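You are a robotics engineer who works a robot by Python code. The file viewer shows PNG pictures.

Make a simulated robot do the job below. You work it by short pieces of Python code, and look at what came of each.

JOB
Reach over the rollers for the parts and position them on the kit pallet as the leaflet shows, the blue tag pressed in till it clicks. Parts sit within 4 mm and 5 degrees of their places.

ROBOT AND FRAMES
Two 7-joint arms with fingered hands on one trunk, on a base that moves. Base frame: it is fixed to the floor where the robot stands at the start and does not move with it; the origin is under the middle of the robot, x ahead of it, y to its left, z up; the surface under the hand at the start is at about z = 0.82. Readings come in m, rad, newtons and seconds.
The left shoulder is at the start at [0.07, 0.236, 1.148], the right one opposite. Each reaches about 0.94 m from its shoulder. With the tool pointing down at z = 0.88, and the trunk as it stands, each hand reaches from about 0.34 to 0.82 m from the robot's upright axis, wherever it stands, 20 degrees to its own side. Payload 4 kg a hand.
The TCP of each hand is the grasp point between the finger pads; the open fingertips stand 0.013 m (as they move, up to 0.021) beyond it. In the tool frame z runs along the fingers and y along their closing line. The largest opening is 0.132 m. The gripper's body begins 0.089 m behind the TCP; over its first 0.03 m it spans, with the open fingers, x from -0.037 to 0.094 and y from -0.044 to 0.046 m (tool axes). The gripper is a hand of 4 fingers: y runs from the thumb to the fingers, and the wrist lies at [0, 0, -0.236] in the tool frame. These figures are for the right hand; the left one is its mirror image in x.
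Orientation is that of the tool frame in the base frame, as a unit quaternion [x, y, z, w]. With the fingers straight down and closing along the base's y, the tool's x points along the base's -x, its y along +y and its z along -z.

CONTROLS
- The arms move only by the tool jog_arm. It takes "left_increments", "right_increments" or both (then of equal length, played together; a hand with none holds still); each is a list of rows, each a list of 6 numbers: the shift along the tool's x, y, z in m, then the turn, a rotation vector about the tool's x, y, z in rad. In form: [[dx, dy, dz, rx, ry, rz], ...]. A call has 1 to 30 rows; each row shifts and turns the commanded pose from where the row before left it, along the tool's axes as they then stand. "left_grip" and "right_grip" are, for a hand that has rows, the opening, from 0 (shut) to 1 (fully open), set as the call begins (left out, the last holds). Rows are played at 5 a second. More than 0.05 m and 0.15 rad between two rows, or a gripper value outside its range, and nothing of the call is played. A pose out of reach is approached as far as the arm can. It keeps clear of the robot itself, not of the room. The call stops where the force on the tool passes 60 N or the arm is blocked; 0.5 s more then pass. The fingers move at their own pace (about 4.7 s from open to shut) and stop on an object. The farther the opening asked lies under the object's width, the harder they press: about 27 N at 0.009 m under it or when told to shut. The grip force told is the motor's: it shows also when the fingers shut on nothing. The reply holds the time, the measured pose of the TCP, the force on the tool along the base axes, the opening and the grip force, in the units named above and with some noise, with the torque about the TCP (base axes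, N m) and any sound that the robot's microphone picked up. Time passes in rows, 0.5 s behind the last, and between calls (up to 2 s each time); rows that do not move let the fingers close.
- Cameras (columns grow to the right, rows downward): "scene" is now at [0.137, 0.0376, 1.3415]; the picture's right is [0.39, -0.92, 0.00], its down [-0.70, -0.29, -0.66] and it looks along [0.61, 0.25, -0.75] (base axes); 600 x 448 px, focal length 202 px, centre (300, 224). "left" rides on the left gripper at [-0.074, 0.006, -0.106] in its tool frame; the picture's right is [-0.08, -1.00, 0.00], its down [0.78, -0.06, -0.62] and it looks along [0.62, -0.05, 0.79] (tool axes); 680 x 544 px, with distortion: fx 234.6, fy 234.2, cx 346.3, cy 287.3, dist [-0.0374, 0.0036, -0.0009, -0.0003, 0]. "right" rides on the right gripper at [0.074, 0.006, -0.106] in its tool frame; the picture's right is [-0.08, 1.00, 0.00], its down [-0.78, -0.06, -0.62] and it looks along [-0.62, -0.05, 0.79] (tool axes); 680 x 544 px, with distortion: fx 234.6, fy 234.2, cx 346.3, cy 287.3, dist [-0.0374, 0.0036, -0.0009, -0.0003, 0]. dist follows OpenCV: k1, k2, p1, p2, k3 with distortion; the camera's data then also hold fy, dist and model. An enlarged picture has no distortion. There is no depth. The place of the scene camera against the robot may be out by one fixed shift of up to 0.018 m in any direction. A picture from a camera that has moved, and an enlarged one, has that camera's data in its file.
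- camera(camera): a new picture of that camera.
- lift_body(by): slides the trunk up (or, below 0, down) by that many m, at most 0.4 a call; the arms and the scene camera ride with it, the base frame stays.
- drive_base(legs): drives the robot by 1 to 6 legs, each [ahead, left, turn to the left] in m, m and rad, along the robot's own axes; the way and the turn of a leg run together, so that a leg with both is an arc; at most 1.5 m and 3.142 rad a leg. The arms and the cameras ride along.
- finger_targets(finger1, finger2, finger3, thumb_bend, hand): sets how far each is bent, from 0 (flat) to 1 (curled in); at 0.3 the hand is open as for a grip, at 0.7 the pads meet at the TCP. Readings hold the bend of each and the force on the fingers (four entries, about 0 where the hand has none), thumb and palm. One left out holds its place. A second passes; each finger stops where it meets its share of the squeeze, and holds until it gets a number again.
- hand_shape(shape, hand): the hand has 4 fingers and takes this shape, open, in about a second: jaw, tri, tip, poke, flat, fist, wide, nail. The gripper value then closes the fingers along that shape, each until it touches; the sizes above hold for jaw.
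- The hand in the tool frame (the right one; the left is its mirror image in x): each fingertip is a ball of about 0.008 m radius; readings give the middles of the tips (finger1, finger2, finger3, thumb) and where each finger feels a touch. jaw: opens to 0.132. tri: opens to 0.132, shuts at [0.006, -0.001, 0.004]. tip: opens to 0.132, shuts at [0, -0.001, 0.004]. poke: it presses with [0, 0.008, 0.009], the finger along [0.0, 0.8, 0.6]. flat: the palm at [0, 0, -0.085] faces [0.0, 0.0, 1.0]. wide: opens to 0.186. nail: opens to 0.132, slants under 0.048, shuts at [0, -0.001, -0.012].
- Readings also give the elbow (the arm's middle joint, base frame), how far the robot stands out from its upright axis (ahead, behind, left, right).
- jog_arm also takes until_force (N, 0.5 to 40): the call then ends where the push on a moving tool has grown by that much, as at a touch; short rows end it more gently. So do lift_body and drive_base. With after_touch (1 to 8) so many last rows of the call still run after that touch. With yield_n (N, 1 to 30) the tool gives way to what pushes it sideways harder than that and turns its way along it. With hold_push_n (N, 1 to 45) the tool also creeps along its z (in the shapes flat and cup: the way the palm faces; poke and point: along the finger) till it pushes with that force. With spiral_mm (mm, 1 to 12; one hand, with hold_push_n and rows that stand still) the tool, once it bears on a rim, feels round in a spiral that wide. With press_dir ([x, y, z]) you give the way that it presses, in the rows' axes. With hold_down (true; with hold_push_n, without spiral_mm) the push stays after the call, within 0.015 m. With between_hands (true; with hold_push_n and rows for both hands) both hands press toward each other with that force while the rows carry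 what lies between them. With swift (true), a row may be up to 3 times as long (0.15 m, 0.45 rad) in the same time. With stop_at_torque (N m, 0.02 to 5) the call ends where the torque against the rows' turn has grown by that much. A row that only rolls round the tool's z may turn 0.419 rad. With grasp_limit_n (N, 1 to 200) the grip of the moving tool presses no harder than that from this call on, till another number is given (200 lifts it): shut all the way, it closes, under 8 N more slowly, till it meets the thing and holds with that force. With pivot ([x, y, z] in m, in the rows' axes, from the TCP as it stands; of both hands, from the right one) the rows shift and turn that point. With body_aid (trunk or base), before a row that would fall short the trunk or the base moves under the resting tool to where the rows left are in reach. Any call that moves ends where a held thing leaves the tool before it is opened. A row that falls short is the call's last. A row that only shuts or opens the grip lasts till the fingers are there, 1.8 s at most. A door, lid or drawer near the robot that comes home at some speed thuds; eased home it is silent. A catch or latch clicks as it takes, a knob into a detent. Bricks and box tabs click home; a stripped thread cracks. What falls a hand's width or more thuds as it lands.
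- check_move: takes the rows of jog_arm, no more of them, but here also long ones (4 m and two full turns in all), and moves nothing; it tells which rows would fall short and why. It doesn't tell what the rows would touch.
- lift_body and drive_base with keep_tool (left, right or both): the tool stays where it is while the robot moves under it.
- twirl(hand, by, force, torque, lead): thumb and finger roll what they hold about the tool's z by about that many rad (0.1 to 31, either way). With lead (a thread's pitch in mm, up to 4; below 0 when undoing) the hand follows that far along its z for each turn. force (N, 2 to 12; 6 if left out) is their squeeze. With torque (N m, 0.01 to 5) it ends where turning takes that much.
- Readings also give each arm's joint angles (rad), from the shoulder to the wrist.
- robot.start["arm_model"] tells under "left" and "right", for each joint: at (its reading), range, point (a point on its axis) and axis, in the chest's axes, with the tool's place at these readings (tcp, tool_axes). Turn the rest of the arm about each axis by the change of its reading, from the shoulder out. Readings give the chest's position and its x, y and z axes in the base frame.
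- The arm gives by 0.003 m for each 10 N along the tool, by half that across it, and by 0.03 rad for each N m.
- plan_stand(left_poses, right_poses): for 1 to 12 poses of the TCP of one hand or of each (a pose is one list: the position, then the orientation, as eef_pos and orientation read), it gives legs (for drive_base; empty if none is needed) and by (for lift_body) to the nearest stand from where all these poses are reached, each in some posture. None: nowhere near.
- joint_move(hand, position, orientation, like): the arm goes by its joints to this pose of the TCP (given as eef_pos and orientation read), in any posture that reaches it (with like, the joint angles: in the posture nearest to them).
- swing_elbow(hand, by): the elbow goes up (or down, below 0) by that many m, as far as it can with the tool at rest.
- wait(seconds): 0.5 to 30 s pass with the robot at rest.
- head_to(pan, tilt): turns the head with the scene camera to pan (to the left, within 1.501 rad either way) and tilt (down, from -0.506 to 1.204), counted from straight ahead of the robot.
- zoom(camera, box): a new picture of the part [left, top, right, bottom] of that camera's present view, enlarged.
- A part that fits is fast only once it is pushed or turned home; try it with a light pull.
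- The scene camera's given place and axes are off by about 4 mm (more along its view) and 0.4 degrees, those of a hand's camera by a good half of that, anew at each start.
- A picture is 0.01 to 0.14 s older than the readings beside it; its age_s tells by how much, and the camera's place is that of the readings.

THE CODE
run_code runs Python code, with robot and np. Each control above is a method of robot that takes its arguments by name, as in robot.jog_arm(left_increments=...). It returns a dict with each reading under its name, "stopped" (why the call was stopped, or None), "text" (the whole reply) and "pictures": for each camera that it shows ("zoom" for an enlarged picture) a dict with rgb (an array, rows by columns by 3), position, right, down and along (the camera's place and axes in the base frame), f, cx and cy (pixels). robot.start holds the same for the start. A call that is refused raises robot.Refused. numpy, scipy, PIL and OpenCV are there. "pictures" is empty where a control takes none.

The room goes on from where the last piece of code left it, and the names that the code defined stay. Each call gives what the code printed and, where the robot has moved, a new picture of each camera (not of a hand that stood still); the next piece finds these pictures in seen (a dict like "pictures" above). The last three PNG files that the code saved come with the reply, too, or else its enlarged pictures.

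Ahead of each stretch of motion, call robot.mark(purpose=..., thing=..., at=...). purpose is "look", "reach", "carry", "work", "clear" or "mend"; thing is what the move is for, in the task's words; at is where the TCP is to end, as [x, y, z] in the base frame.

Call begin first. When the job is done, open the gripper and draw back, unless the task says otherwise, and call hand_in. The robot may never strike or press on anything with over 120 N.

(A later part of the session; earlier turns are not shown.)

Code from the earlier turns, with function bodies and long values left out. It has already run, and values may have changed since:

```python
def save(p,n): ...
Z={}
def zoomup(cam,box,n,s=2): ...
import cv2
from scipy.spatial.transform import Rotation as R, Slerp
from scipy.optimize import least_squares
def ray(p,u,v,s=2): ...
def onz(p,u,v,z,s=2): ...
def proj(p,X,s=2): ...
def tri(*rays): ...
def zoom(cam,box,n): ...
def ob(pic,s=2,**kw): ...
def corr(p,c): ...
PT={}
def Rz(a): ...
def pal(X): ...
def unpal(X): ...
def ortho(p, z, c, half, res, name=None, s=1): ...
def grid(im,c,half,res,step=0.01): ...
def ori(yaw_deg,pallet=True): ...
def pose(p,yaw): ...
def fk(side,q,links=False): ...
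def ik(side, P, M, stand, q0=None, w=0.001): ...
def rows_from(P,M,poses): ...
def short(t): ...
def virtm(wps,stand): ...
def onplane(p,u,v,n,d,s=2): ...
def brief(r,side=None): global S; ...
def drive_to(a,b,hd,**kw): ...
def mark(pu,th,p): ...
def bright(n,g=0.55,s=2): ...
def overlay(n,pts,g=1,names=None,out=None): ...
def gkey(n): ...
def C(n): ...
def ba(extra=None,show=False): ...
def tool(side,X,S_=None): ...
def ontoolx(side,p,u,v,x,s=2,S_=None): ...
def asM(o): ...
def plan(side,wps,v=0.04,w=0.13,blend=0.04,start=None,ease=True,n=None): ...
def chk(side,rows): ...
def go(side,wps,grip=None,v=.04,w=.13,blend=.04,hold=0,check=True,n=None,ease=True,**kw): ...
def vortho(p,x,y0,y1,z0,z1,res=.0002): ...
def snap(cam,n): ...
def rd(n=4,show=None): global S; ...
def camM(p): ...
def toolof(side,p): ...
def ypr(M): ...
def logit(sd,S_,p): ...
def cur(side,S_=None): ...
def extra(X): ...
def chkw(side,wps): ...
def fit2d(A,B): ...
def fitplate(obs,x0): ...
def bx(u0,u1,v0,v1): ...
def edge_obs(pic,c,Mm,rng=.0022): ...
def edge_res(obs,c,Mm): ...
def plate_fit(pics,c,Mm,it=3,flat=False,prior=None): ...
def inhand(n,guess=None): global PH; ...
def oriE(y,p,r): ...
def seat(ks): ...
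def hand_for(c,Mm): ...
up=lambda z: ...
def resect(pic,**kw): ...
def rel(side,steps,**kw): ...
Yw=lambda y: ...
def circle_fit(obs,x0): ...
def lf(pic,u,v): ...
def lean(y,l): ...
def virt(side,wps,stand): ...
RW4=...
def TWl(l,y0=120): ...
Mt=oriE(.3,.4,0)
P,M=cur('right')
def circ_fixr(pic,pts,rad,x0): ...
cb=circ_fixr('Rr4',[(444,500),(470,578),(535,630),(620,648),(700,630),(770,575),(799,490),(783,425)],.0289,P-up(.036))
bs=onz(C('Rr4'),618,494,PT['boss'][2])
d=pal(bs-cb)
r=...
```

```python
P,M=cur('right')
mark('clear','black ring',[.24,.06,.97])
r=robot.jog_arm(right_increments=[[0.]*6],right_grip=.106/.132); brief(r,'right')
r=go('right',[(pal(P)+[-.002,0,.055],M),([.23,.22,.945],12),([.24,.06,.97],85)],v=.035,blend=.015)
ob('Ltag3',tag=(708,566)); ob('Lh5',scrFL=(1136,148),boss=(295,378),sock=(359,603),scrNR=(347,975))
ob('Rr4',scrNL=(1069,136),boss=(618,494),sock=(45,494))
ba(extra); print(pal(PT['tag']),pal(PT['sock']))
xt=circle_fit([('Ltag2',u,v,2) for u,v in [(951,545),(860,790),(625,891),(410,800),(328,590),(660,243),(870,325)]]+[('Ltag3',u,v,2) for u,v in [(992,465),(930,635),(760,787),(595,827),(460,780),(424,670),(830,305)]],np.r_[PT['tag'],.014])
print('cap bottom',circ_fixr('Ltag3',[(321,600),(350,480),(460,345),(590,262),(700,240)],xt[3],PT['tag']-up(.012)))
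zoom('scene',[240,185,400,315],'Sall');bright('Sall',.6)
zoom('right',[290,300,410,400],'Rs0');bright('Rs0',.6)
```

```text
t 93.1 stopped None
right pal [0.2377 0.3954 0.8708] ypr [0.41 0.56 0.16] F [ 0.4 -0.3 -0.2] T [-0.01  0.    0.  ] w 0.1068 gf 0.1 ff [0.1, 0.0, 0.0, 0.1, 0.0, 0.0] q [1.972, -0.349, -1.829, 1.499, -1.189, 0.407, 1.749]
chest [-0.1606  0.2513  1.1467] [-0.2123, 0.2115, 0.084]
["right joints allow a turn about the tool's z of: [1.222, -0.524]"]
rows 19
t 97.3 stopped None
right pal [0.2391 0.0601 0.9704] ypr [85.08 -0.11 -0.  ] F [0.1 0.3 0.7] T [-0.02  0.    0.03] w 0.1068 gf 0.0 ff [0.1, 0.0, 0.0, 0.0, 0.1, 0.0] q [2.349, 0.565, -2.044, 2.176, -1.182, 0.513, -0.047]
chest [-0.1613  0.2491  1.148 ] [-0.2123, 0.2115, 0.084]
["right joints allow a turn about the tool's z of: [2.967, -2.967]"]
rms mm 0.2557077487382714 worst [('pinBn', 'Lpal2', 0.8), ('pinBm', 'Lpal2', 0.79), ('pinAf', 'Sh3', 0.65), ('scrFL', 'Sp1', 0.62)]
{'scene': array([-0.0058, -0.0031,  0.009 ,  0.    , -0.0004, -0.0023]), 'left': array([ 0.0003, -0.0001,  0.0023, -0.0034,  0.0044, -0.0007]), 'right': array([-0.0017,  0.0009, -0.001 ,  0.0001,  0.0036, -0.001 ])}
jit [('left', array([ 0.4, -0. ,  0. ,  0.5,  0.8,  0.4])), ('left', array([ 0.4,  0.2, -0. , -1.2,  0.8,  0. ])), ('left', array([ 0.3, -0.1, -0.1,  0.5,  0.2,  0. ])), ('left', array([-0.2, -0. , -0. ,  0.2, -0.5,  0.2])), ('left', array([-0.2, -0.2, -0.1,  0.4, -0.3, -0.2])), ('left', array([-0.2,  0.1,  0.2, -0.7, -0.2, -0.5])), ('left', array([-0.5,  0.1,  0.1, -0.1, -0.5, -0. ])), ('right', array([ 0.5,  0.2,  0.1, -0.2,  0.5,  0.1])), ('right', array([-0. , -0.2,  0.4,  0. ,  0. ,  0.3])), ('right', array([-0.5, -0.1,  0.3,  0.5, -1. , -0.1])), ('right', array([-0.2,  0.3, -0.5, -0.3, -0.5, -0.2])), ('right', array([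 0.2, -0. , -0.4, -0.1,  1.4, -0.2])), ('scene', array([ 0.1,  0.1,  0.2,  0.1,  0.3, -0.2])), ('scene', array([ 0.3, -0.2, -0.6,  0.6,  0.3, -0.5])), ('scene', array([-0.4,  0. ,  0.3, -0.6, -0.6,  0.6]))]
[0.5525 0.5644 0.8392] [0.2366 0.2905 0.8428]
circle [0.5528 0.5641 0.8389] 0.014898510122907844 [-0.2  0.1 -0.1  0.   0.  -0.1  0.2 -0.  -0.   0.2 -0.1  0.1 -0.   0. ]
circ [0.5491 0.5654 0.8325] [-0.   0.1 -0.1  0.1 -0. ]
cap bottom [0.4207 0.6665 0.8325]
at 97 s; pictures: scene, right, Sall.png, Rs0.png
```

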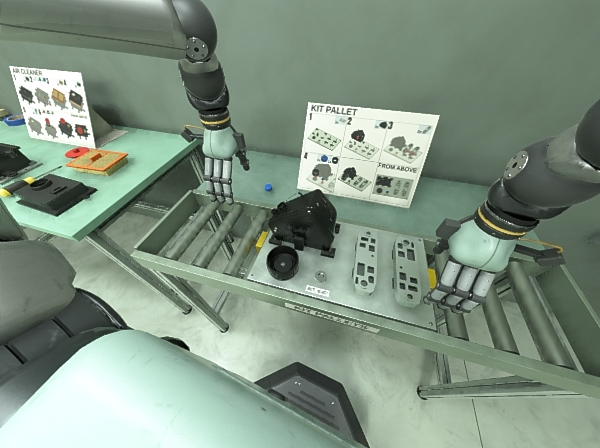

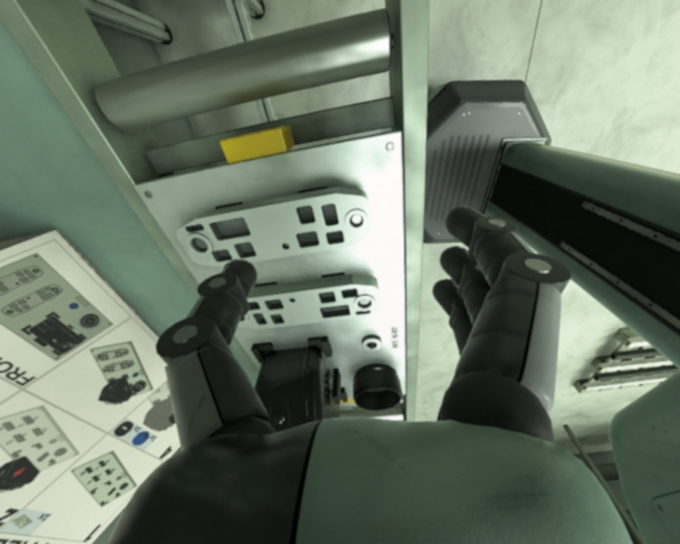

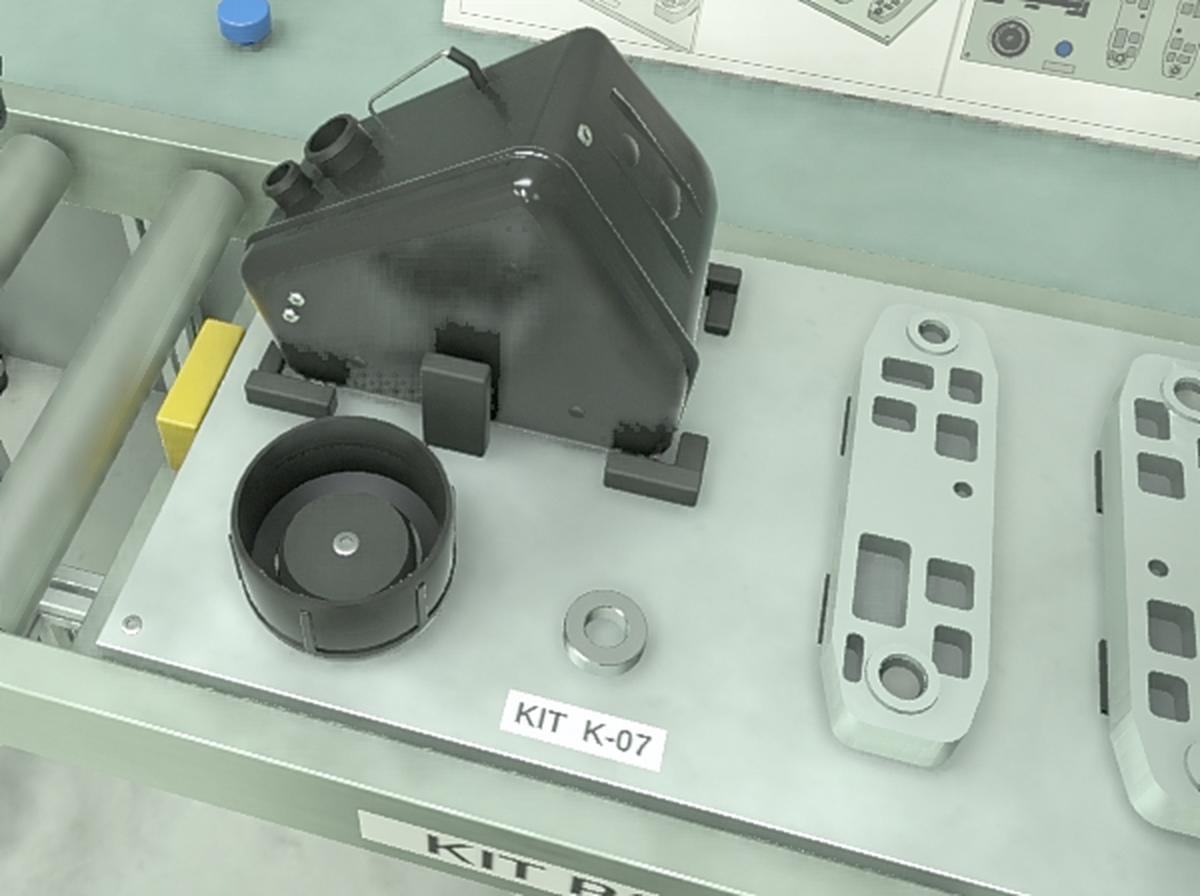

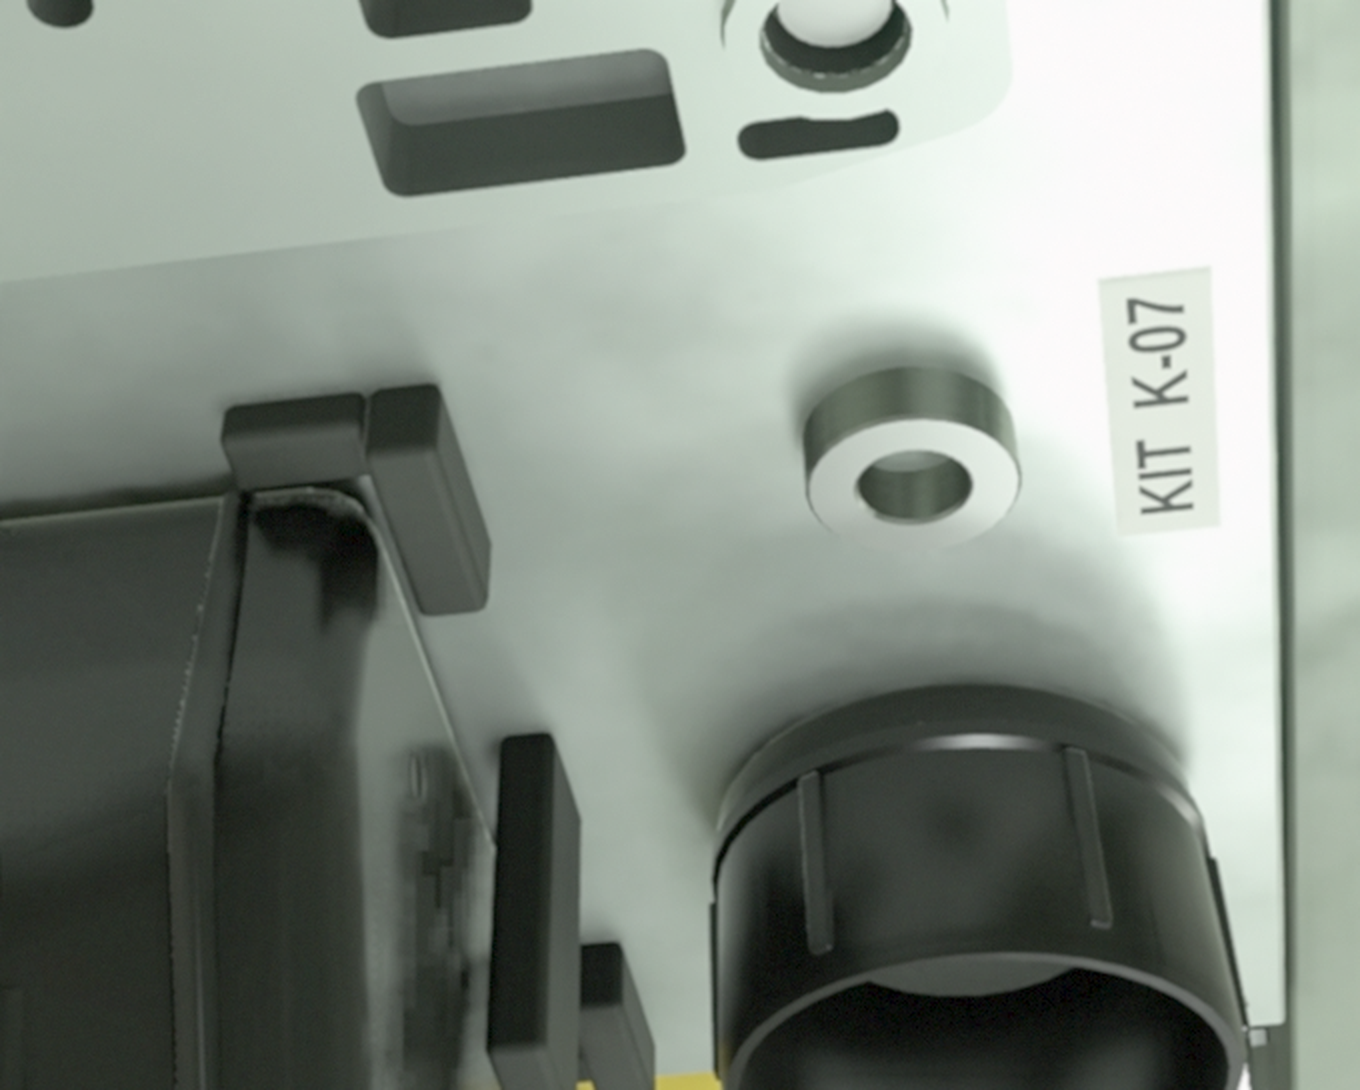

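```python
for z in [.826,.828,.830]: print(z,[round(float(np.hypot(*(onz(C('Ltag3'),u,v,z)[:2]-xt[:2]))),4) for u,v in [(350,480),(460,345)]])
TIP=np.array([0,-.001,.0045])
def tipw(p,M): return (np.array(p)-pal(M@TIP),M)
Mk=lean(120,15); Mp_=lean(90,15)
T0=np.array([.5527,.5642,.8345])
mark('reach','blue tag',tipw(T0,Mk)[0])
r=robot.hand_shape(shape='tip',hand='left'); brief(r,'left'); print(r['left_fingertips'])
r=go('left',[tipw([.50,.57,.95],lean(112,11)),tipw(T0+up(.055),Mk),tipw(T0+up(.026),Mk)],grip=.047/.132,v=.02,blend=.015)
if r:
    print(r['left_fingertips'])
    zoom('left',[250,190,430,350],'Lt1');bright('Lt1',.7)
    zoom('scene',[235,150,305,205],'St1');bright('St1',.7)
```

```text
0.826 [0.0144, 0.0141]
0.828 [0.0157, 0.0155]
0.83 [0.017, 0.0169]
t 98.2 stopped None
left pal [0.3632 0.5654 1.0013] ypr [90.88  0.13 -0.12] F [0.4 0.1 0.3] T [ 0.01  0.03 -0.01] w 0.1318 gf 0.1 ff [0.0, 0.0, 0.0, 0.1, 0.1, 0.0] q [-0.468, 2.327, 0.51, 1.869, -1.253, 0.595, -0.667]
chest [-0.1613  0.2492  1.148 ] [-0.2123, 0.2115, 0.084]
[[-0.0227, 0.1022, -0.0125], [0.0002, 0.0735, 0.0048], [0.0239, 0.0993, -0.0105], [0.0009, -0.0768, 0.0023]]
rows 15
t 101.7 stopped None
left pal [0.5522 0.5659 0.8642] ypr [119.89  14.99   0.12] F [-0.1  0.1  0.3] T [ 0.01 -0.01 -0.01] w 0.0477 gf 0.1 ff [0.1, 0.0, 0.0, 0.1, 0.0, 0.0] q [-1.108, 2.435, 0.639, 1.176, -0.824, 0.654, -0.328]
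chest [-0.1606  0.249   1.1466] [-0.2123, 0.2115, 0.084]
["left joints allow a turn about the tool's z of: [2.967, -3.316]"]
[[-0.0235, 0.0996, -0.0099], [0.0002, 0.0303, 0.0048], [0.0224, 0.1006, -0.0104], [-0.0008, -0.0342, 0.0031]]
at 102 s; pictures: scene, left, Lt1.png, St1.png
```

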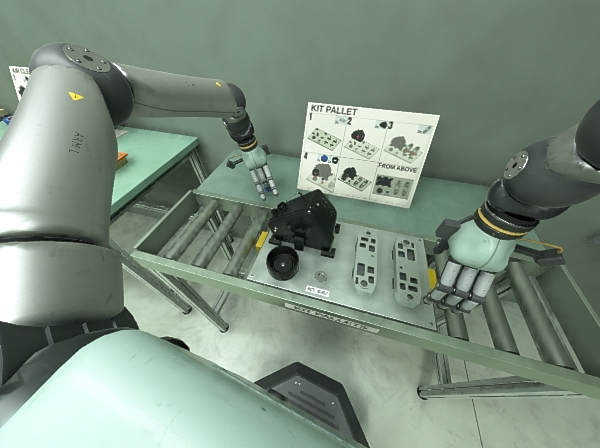

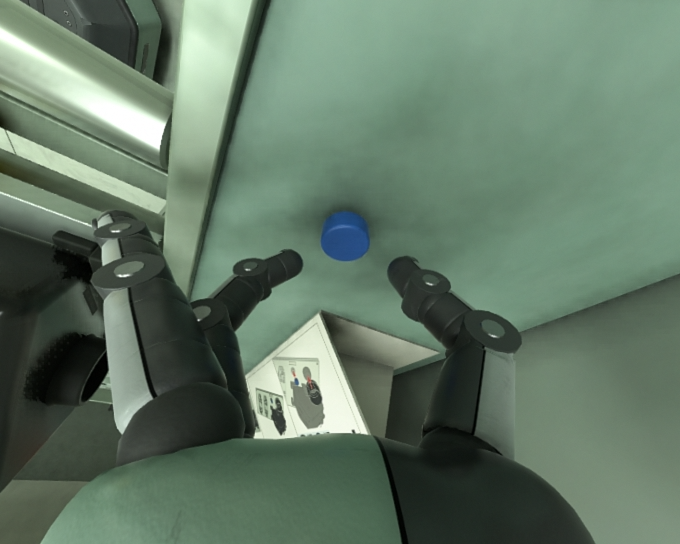

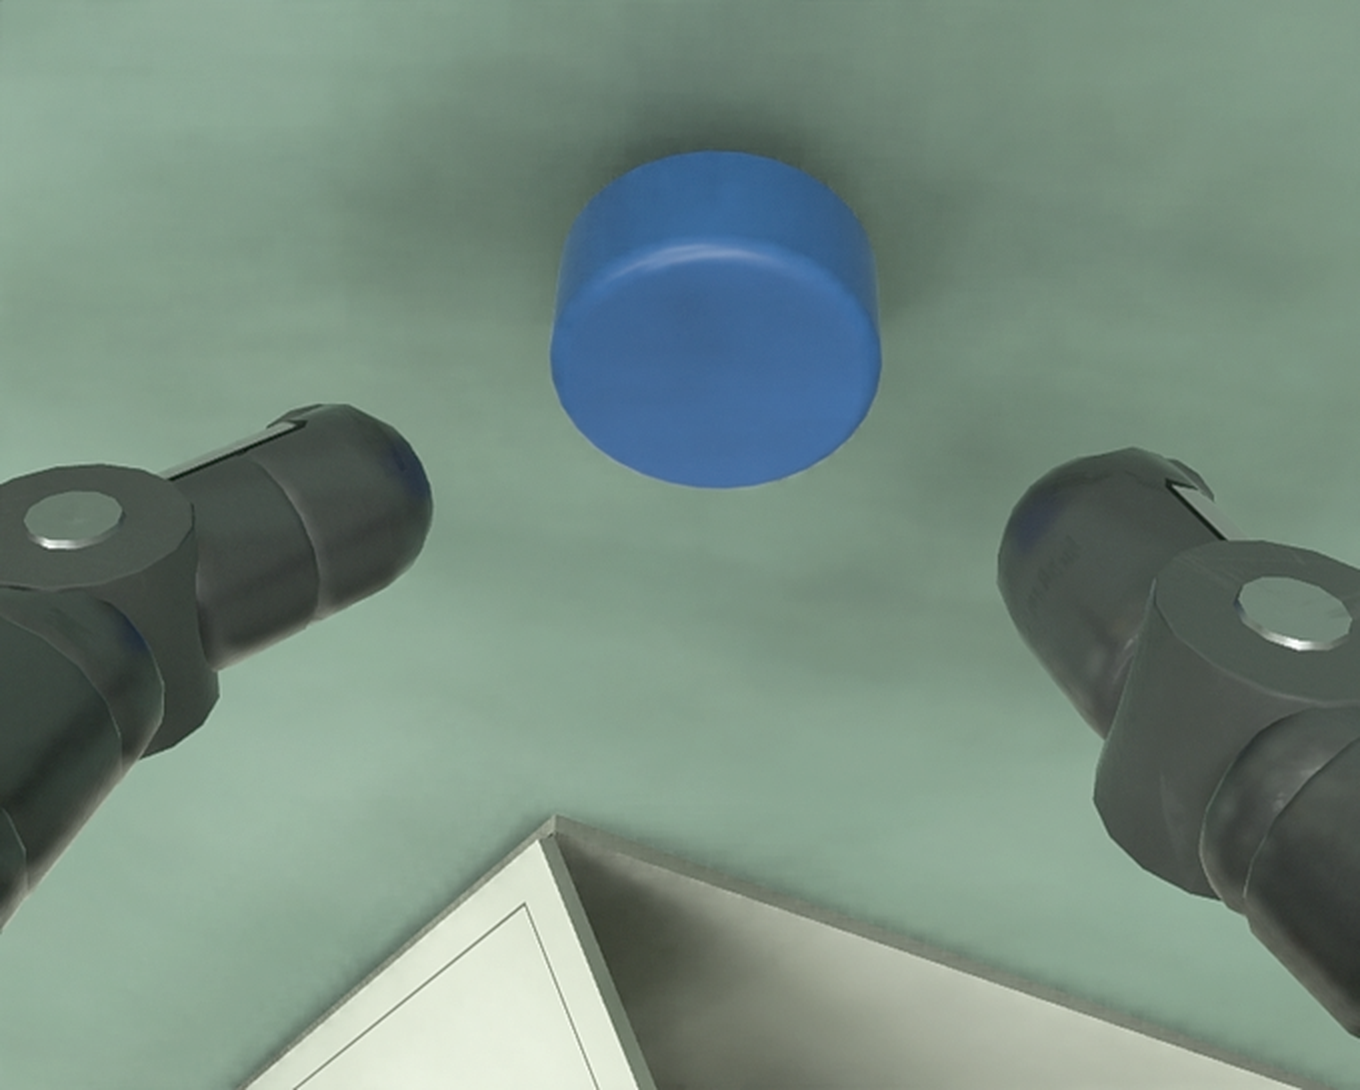

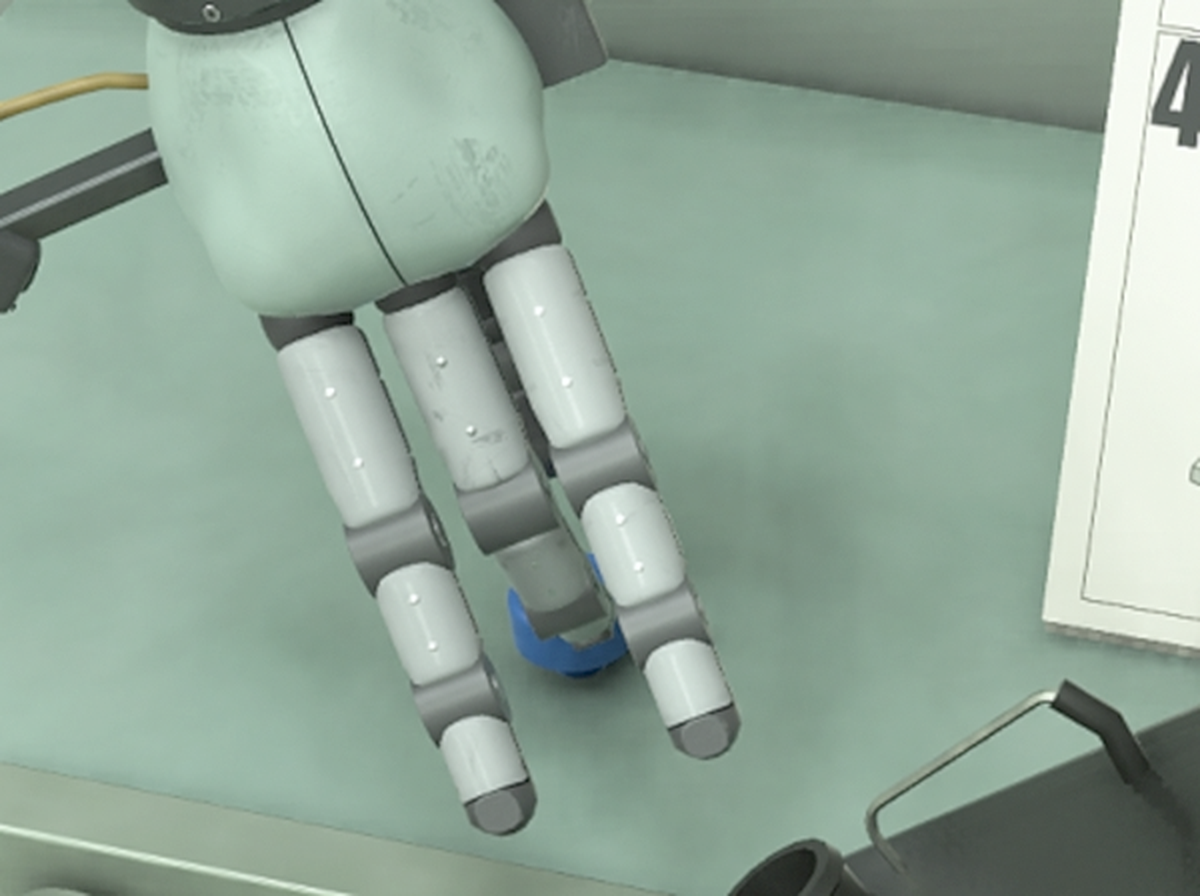

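```python
from scipy.spatial import ConvexHull
an=np.linspace(0,2*np.pi,96,endpoint=False)
TAGM=np.vstack([np.c_[r_*np.cos(an),r_*np.sin(an),np.full(96,z_)] for r_,z_ in [(.0135,0),(.0143,-.00025),(.01475,-.00075),(.01495,-.0015),(.01495,-.0125)]])
def bluepts(pic,clean=True):
    a=Z[pic]['rgb'].astype(float); b=cv2.GaussianBlur((a[...,2]-a[...,0])/(a.sum(2)+30),(0,0),.8)
    m=(b>.11).astype(np.uint8); n,l,st,_=cv2.connectedComponentsWithStats(m); m=(l==1+st[1:,4].argmax()).astype(np.uint8)
    c=max(cv2.findContours(m,cv2.RETR_EXTERNAL,cv2.CHAIN_APPROX_NONE)[0],key=len)[:,0].astype(float)+.5
    d=c-c.mean(0); d/=np.linalg.norm(d,axis=1)[:,None]; c+=.5*d
    if clean:
        o=(c+4*d).astype(int); g=a.mean(2)[np.clip(o[:,1],0,a.shape[0]-1),np.clip(o[:,0],0,a.shape[1]-1)]; c=c[g>clean*1.0]
    return c[::2]
def tag_fit(pics,x0,tilt=False,clean=1,zfix=None):
    D=[(C(p),bluepts(p,clean)) for p in pics]
    def f(x):
        X=x[:3]+R.from_rotvec(unpal([x[3],x[4],0])).apply(TAGM); r=[]
        for p,c in D:
            uv=proj(p,X,1); eq=ConvexHull(uv).equations
            r+=list((c@eq[:,:2].T+eq[:,2]).max(1)*((x[:3]-p['position'])@p['along'])/p['f']*1000)
        return np.r_[r,x[3:]*(.1 if tilt else 1e4),0 if zfix is None else (x[2]-zfix)*1e5]
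    s=least_squares(f,np.r_[x0,0,0],x_scale=[1e-3]*3+[.05]*2,loss='soft_l1',f_scale=.15)
    print('tag',pics,pal(s.x[:3]),'tilt',np.degrees(s.x[3:]),'med',np.median(np.abs(s.fun))); return s.x
x=tag_fit(['Ltag','Ltag2','Ltag3','Sh1','housing','Rh1'],PT['tag'])
x1=tag_fit(['Lt1'],x[:3]); x2=tag_fit(['Lt1'],x[:3],zfix=x[2]); x3=tag_fit(['Lt1'],x[:3],tilt=True)
P,M=cur('left')
def ring_on(c,rad,p):
    v=c-p['position'];v/=np.linalg.norm(v);e1=np.cross(v,[0,0,1]);e1/=np.linalg.norm(e1);e2=np.cross(v,e1)
    return [c+rad*(np.cos(t)*e1+np.sin(t)*e2) for t in an[::3]]
overlay('Lt1',ring_on(P+M@[0,.0312,.005],.008,C('Lt1'))+ring_on(P+M@[0,-.0336,.0037],.009,C('Lt1'))+list(x2[:3]+TAGM[-192::4]),.7)
print('tips mid',pal(P+M@TIP))
```

```text
tag ['Ltag', 'Ltag2', 'Ltag3', 'Sh1', 'housing', 'Rh1'] [0.5523 0.5643 0.8405] tilt [ 0.     -0.0001] med 0.2752545415829453
tag ['Lt1'] [0.5518 0.5652 0.8416] tilt [-0. -0.] med 0.08101473943701762
tag ['Lt1'] [0.5523 0.5645 0.8405] tilt [-0. -0.] med 0.14941997232920667
tag ['Lt1'] [0.5519 0.5651 0.841 ] tilt [-2.292  -1.2343] med 0.05444608920895915
tips mid [0.5536 0.5653 0.8598]
at 102 s; pictures: Lt1.png
```

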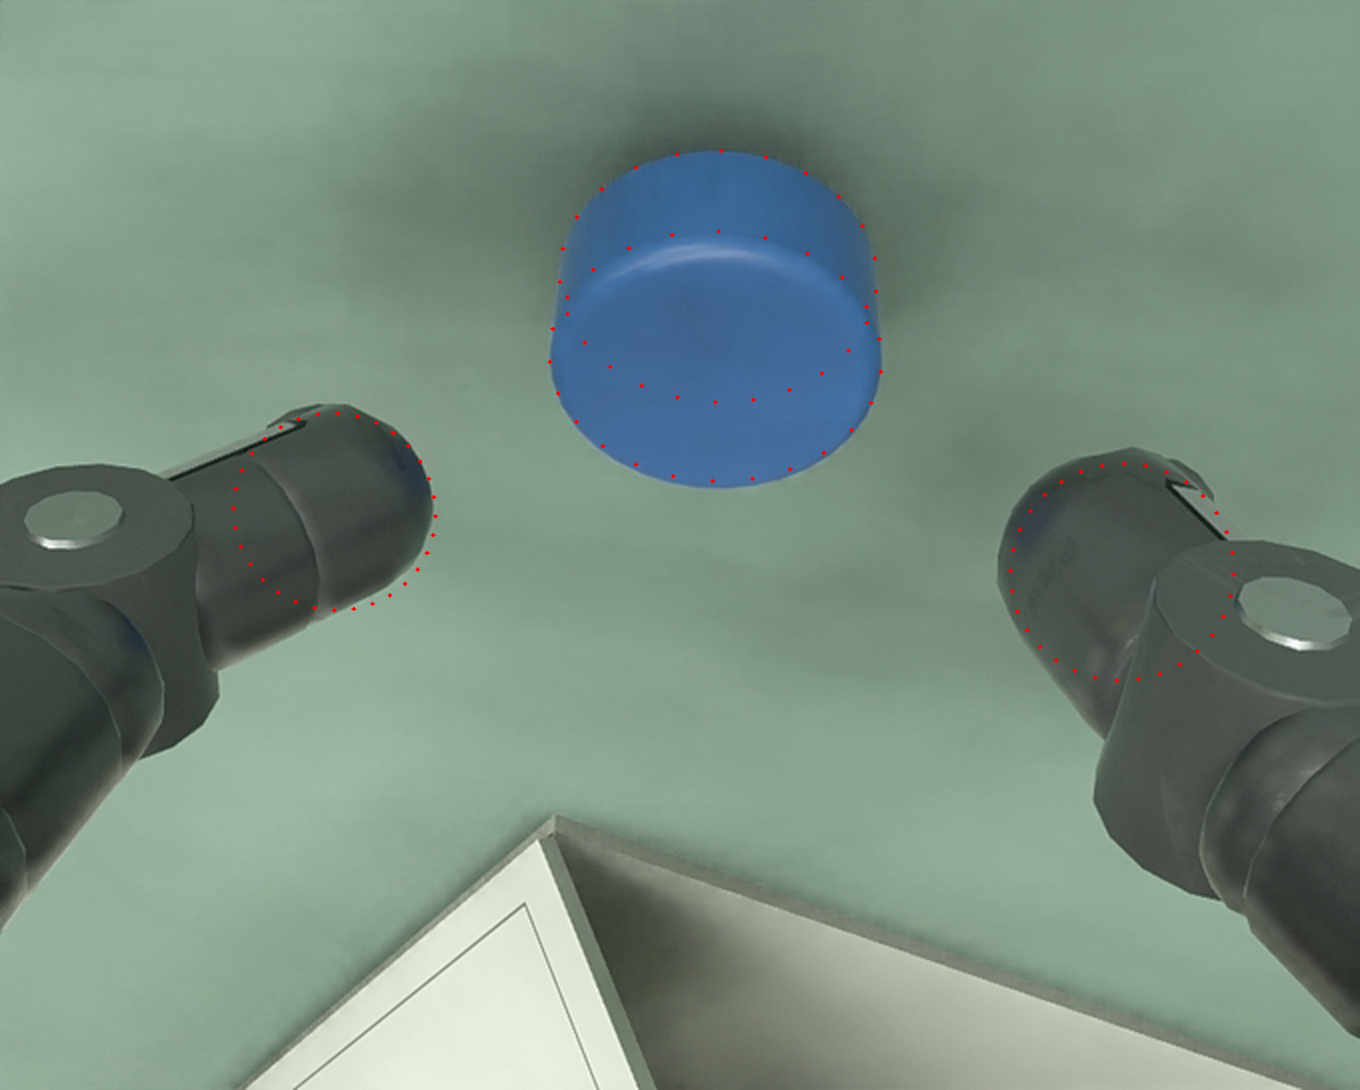

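```python
TIP=np.array([-.0005,-.0003,.0047])
Mk=oriE(120,15,1.5)
r=go('left',[tipw([.5521,.5648,.850],Mk),tipw([.5521,.5648,.835],Mk)],v=.005,blend=.002,ease=False,until_force=3)
zoom('left',[250,190,430,350],'Lt2')
x2=tag_fit(['Lt2'],x[:3],clean=75); P,M=cur('left'); d=pal(x2[:3]-(P+M@TIP)); print(d*1000,(x2[:3]-up(.006)-P)@M)
overlay('Lt2',list(x2[:3]+TAGM[-192::4]),.7)
```

```text
rows 5
t 103.3 stopped None
left pal [0.5518 0.565  0.8383] ypr [120.21  15.18   1.39] F [ 0.1 -0.1  0. ] T [ 0.   -0.04 -0.03] w 0.0477 gf 0.0 ff [0.0, 0.1, 0.0, 0.1, 0.0, 0.1] q [-1.152, 2.452, 0.599, 1.154, -0.744, 0.682, -0.293]
chest [-0.1602  0.2489  1.1477] [-0.2123, 0.2115, 0.084]
["left joints allow a turn about the tool's z of: [2.967, -3.316]"]
tag ['Lt2'] [0.5523 0.5643 0.8389] tilt [ 0. -0.] med 0.030998522523695175
[-0.0403 -0.1274  5.2255] [-0.0006 -0.0002  0.0055]
at 103 s; pictures: scene, left, Lt2.png
```

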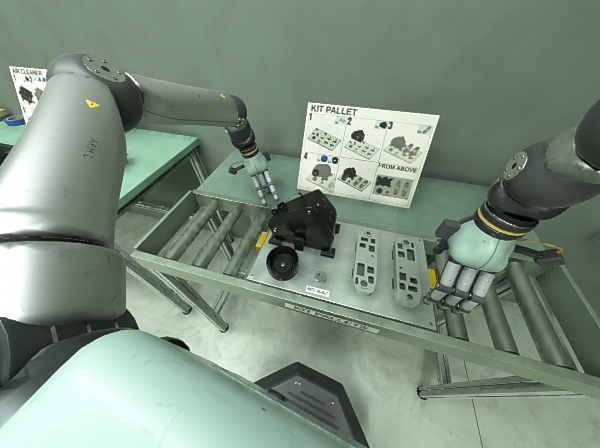

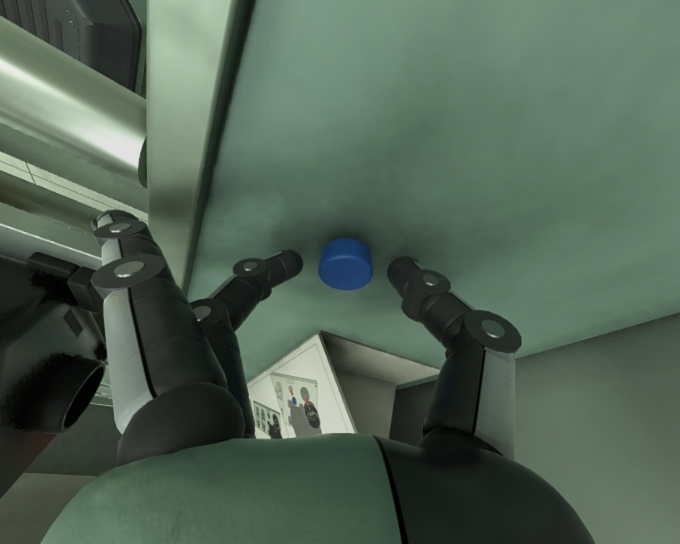

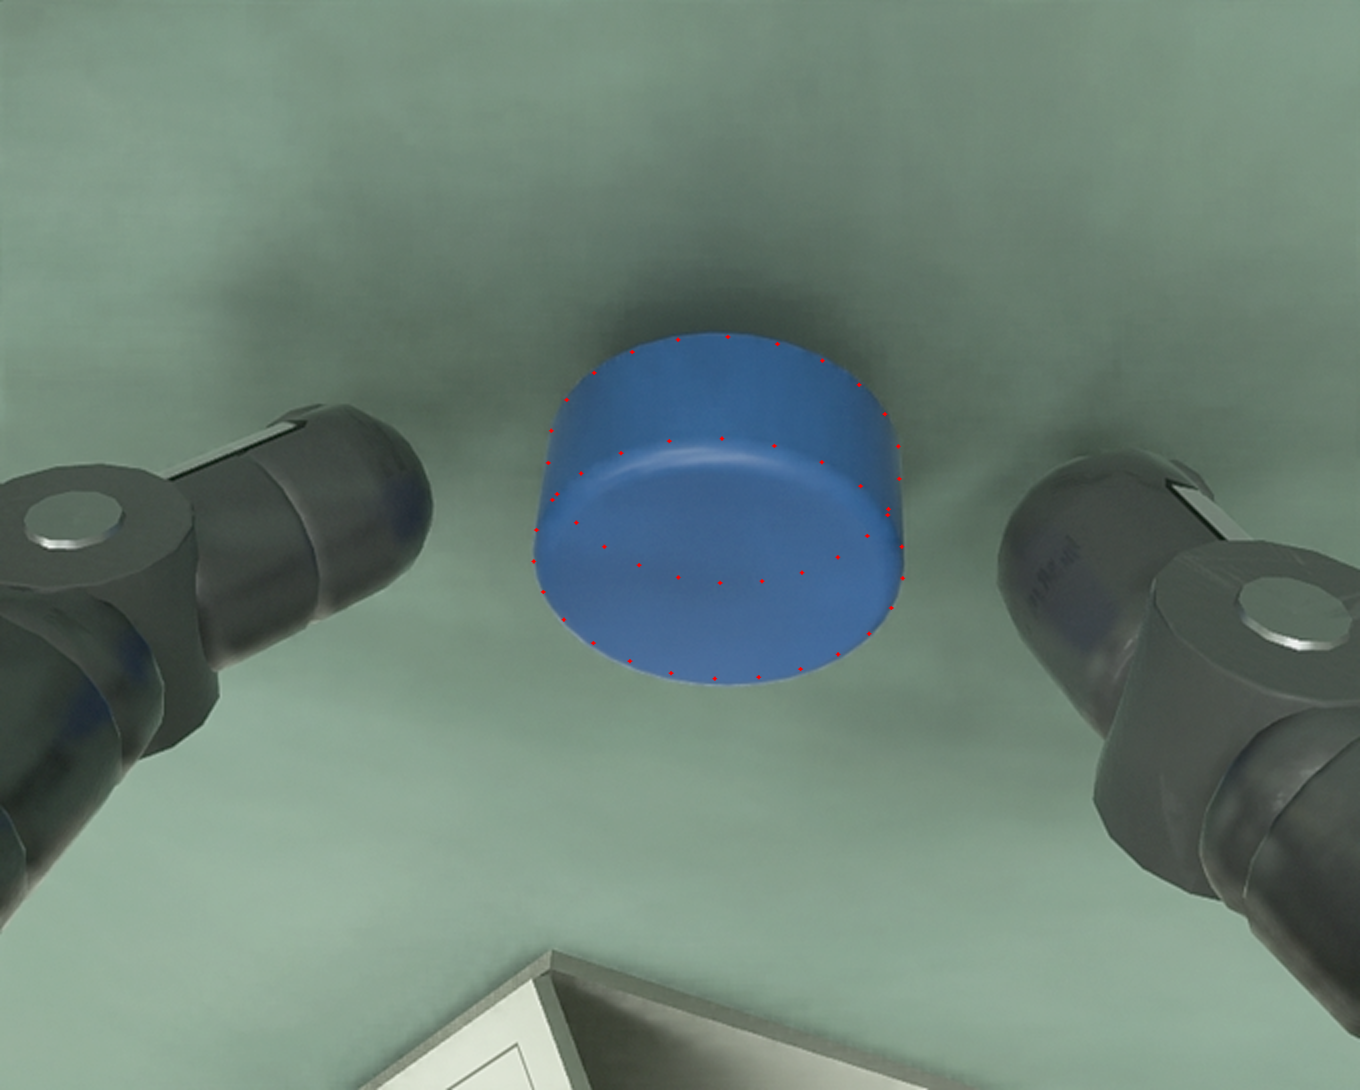

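```python
dz=M.T@np.array([0,0,-.0007])
r=robot.jog_arm(left_increments=[[float(dz[0]),float(dz[1]),float(dz[2]),0,0,0]]+[[0.]*6]*6,left_grip=0.0,grasp_limit_n=9); brief(r,'left'); print(r['left_fingertips'])
def taghand(n,guess,clean=75):
    zoom('left',[250,190,430,350],n); P,M=toolof('left',Z[n])
    x=tag_fit([n],guess,tilt=True,clean=clean); Rt=R.from_rotvec(unpal([x[3],x[4],0]))
    print('top in tool',(x[:3]-P)@M,'axis',Rt.apply([0,0,1])@M)
    overlay(n,list(x[:3]+Rt.apply(TAGM[-192::4])),.7); return x,(x[:3]-P)@M,Rt.apply([0,0,1])@M
x3,TT,TA=taghand('Lt3',x2[:3])
```

```text
t 106.1 stopped None
left pal [0.5505 0.5655 0.8398] ypr [120.24  15.22   1.42] F [-0.6 -0.4  1.4] T [-0.02  0.12 -0.01] w 0.0257 gf 8.5 ff [1.2, 7.9, 0.0, 0.1, 7.9, 0.0] q [-1.15, 2.449, 0.6, 1.157, -0.744, 0.681, -0.293]
chest [-0.1604  0.249   1.1477] [-0.2123, 0.2115, 0.084]
['left_touch: [[-0.0247, 0.083, 0.0077], [0.0002, 0.0134, 0.0056], -, [0.0006, -0.0147, 0.004]]', "left joints allow a turn about the tool's z of: [2.967, -3.142]"]
[[-0.0227, 0.0831, 0.001], [-0.0008, 0.02, 0.006], [0.023, 0.0774, 0.0038], [0.0, -0.0222, 0.0031]]
tag ['Lt3'] [0.5515 0.5628 0.8405] tilt [ 1.2013 -0.3659] med 0.02900852426585987
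top in tool [0.0029 0.0005 0.0001] axis [ 0.2769  0.0399 -0.9601]
at 106 s; pictures: scene, left, Lt3.png
```

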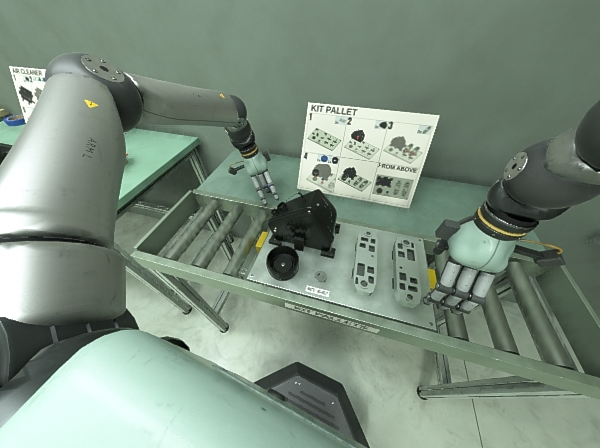

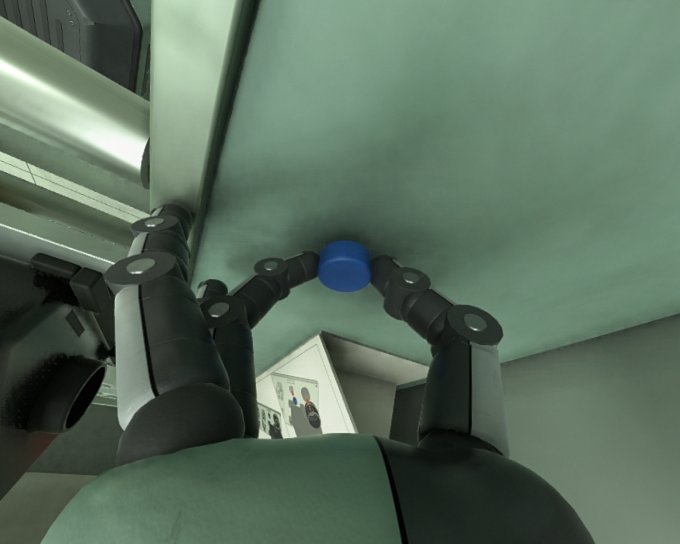

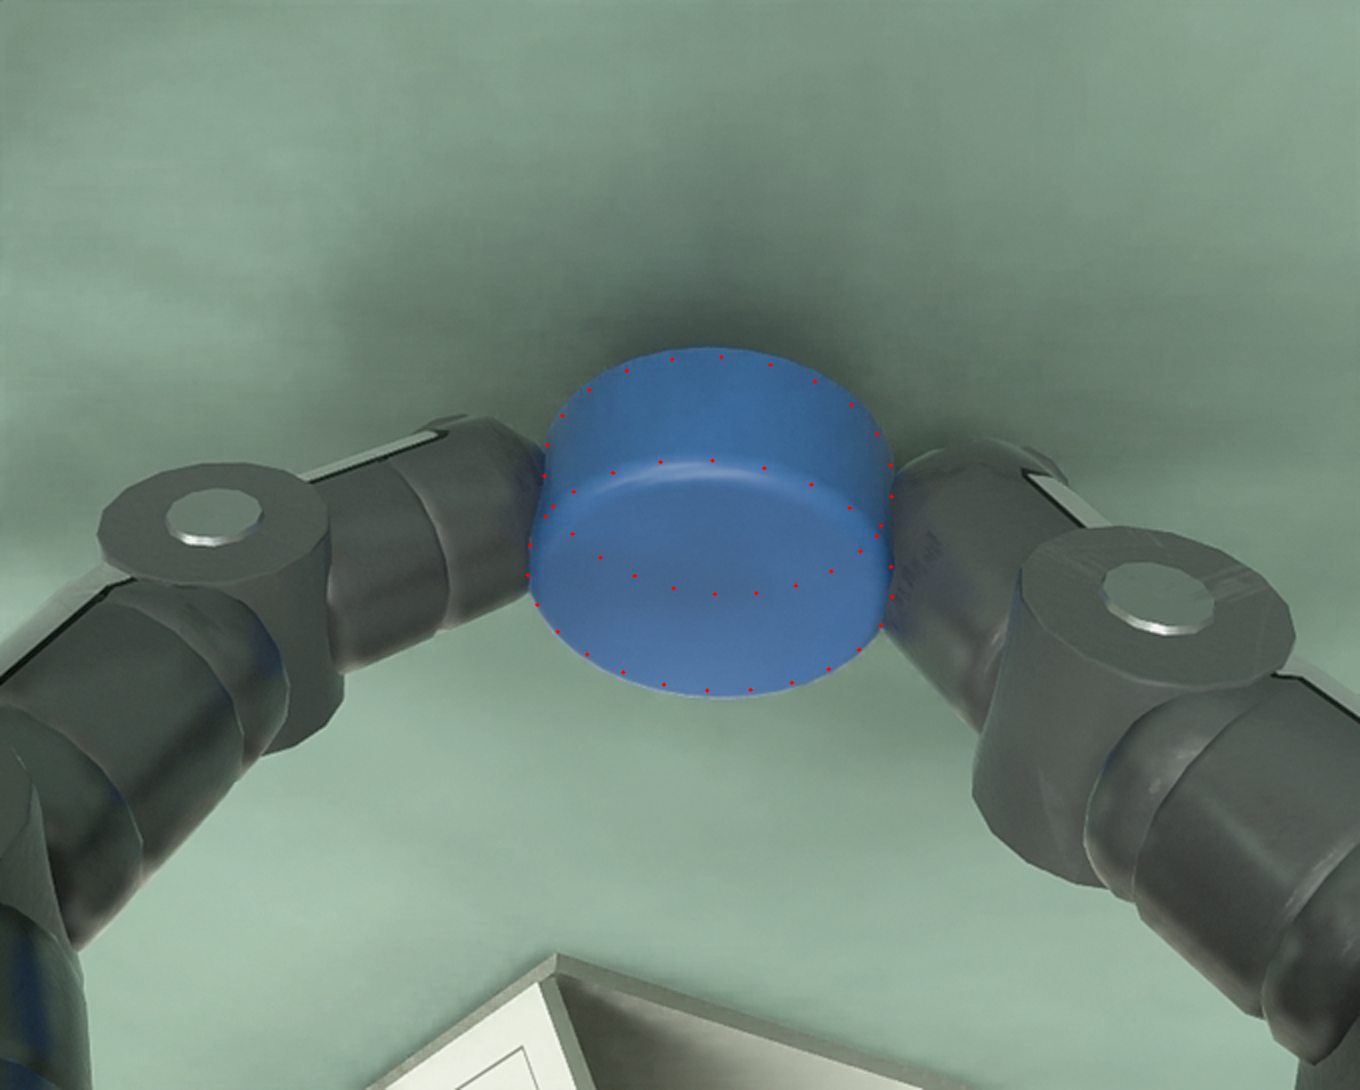

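```python
TT0,TA0=TT,TA
Mq=oriE(90,15.2,1.5)
mark('carry','blue tag',tipw([.2366,.2905,.85],Mq)[0])
r=go('left',[tipw([.552,.564,.86],oriE(120,15.2,1.5)),tipw([.52,.555,.885],oriE(100,15.2,1.5))],v=.015,w=.09,blend=.008)
P,M=cur('left'); x3,TT,TA=taghand('Lt4',P+M@TT)
if r['stopped'] is None and np.abs(TT-TT0).max()<.0012:
    r=go('left',[tipw([.45,.548,.905],Mq),tipw([.27,.535,.915],Mq),tipw([.228,.48,.915],Mq),tipw([.230,.32,.912],Mq),tipw([.2366,.2905,.89],Mq),tipw([.2366,.2915,.868],Mq)],v=.021,w=.08,blend=.015)
    if r:
        P,M=cur('left'); x3,TT,TA=taghand('Lt5',P+M@TT)
        zoom('right',[335,322,415,386],'Rt5');bright('Rt5',.7)
        zoom('scene',[293,245,353,293],'St5');bright('St5',.7)
```

```text
rows 8
t 108.2 stopped None
left pal [0.5201 0.5548 0.8888] ypr [99.89 15.07  1.43] F [ 0.6  0.3 -0.4] T [ 0.05 -0.02  0.01] w 0.0257 gf 8.5 ff [0.0, 7.9, 0.0, 0.1, 7.8, 0.0] q [-0.988, 2.487, 0.466, 1.244, -0.749, 0.829, -0.581]
chest [-0.1604  0.2491  1.1476] [-0.2123, 0.2115, 0.084]
['left_touch: [-, [-0.0001, 0.0145, 0.0054], -, [0.0008, -0.015, 0.0038]]', "left joints allow a turn about the tool's z of: [2.618, -3.84]"]
tag ['Lt4'] [0.5198 0.5535 0.8901] tilt [-1.4012 -0.4209] med 0.03898869217598209
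top in tool [ 0.0015  0.0005 -0.0009] axis [ 0.2354  0.0273 -0.9715]
at 108 s; pictures: scene, left, Lt4.png
```

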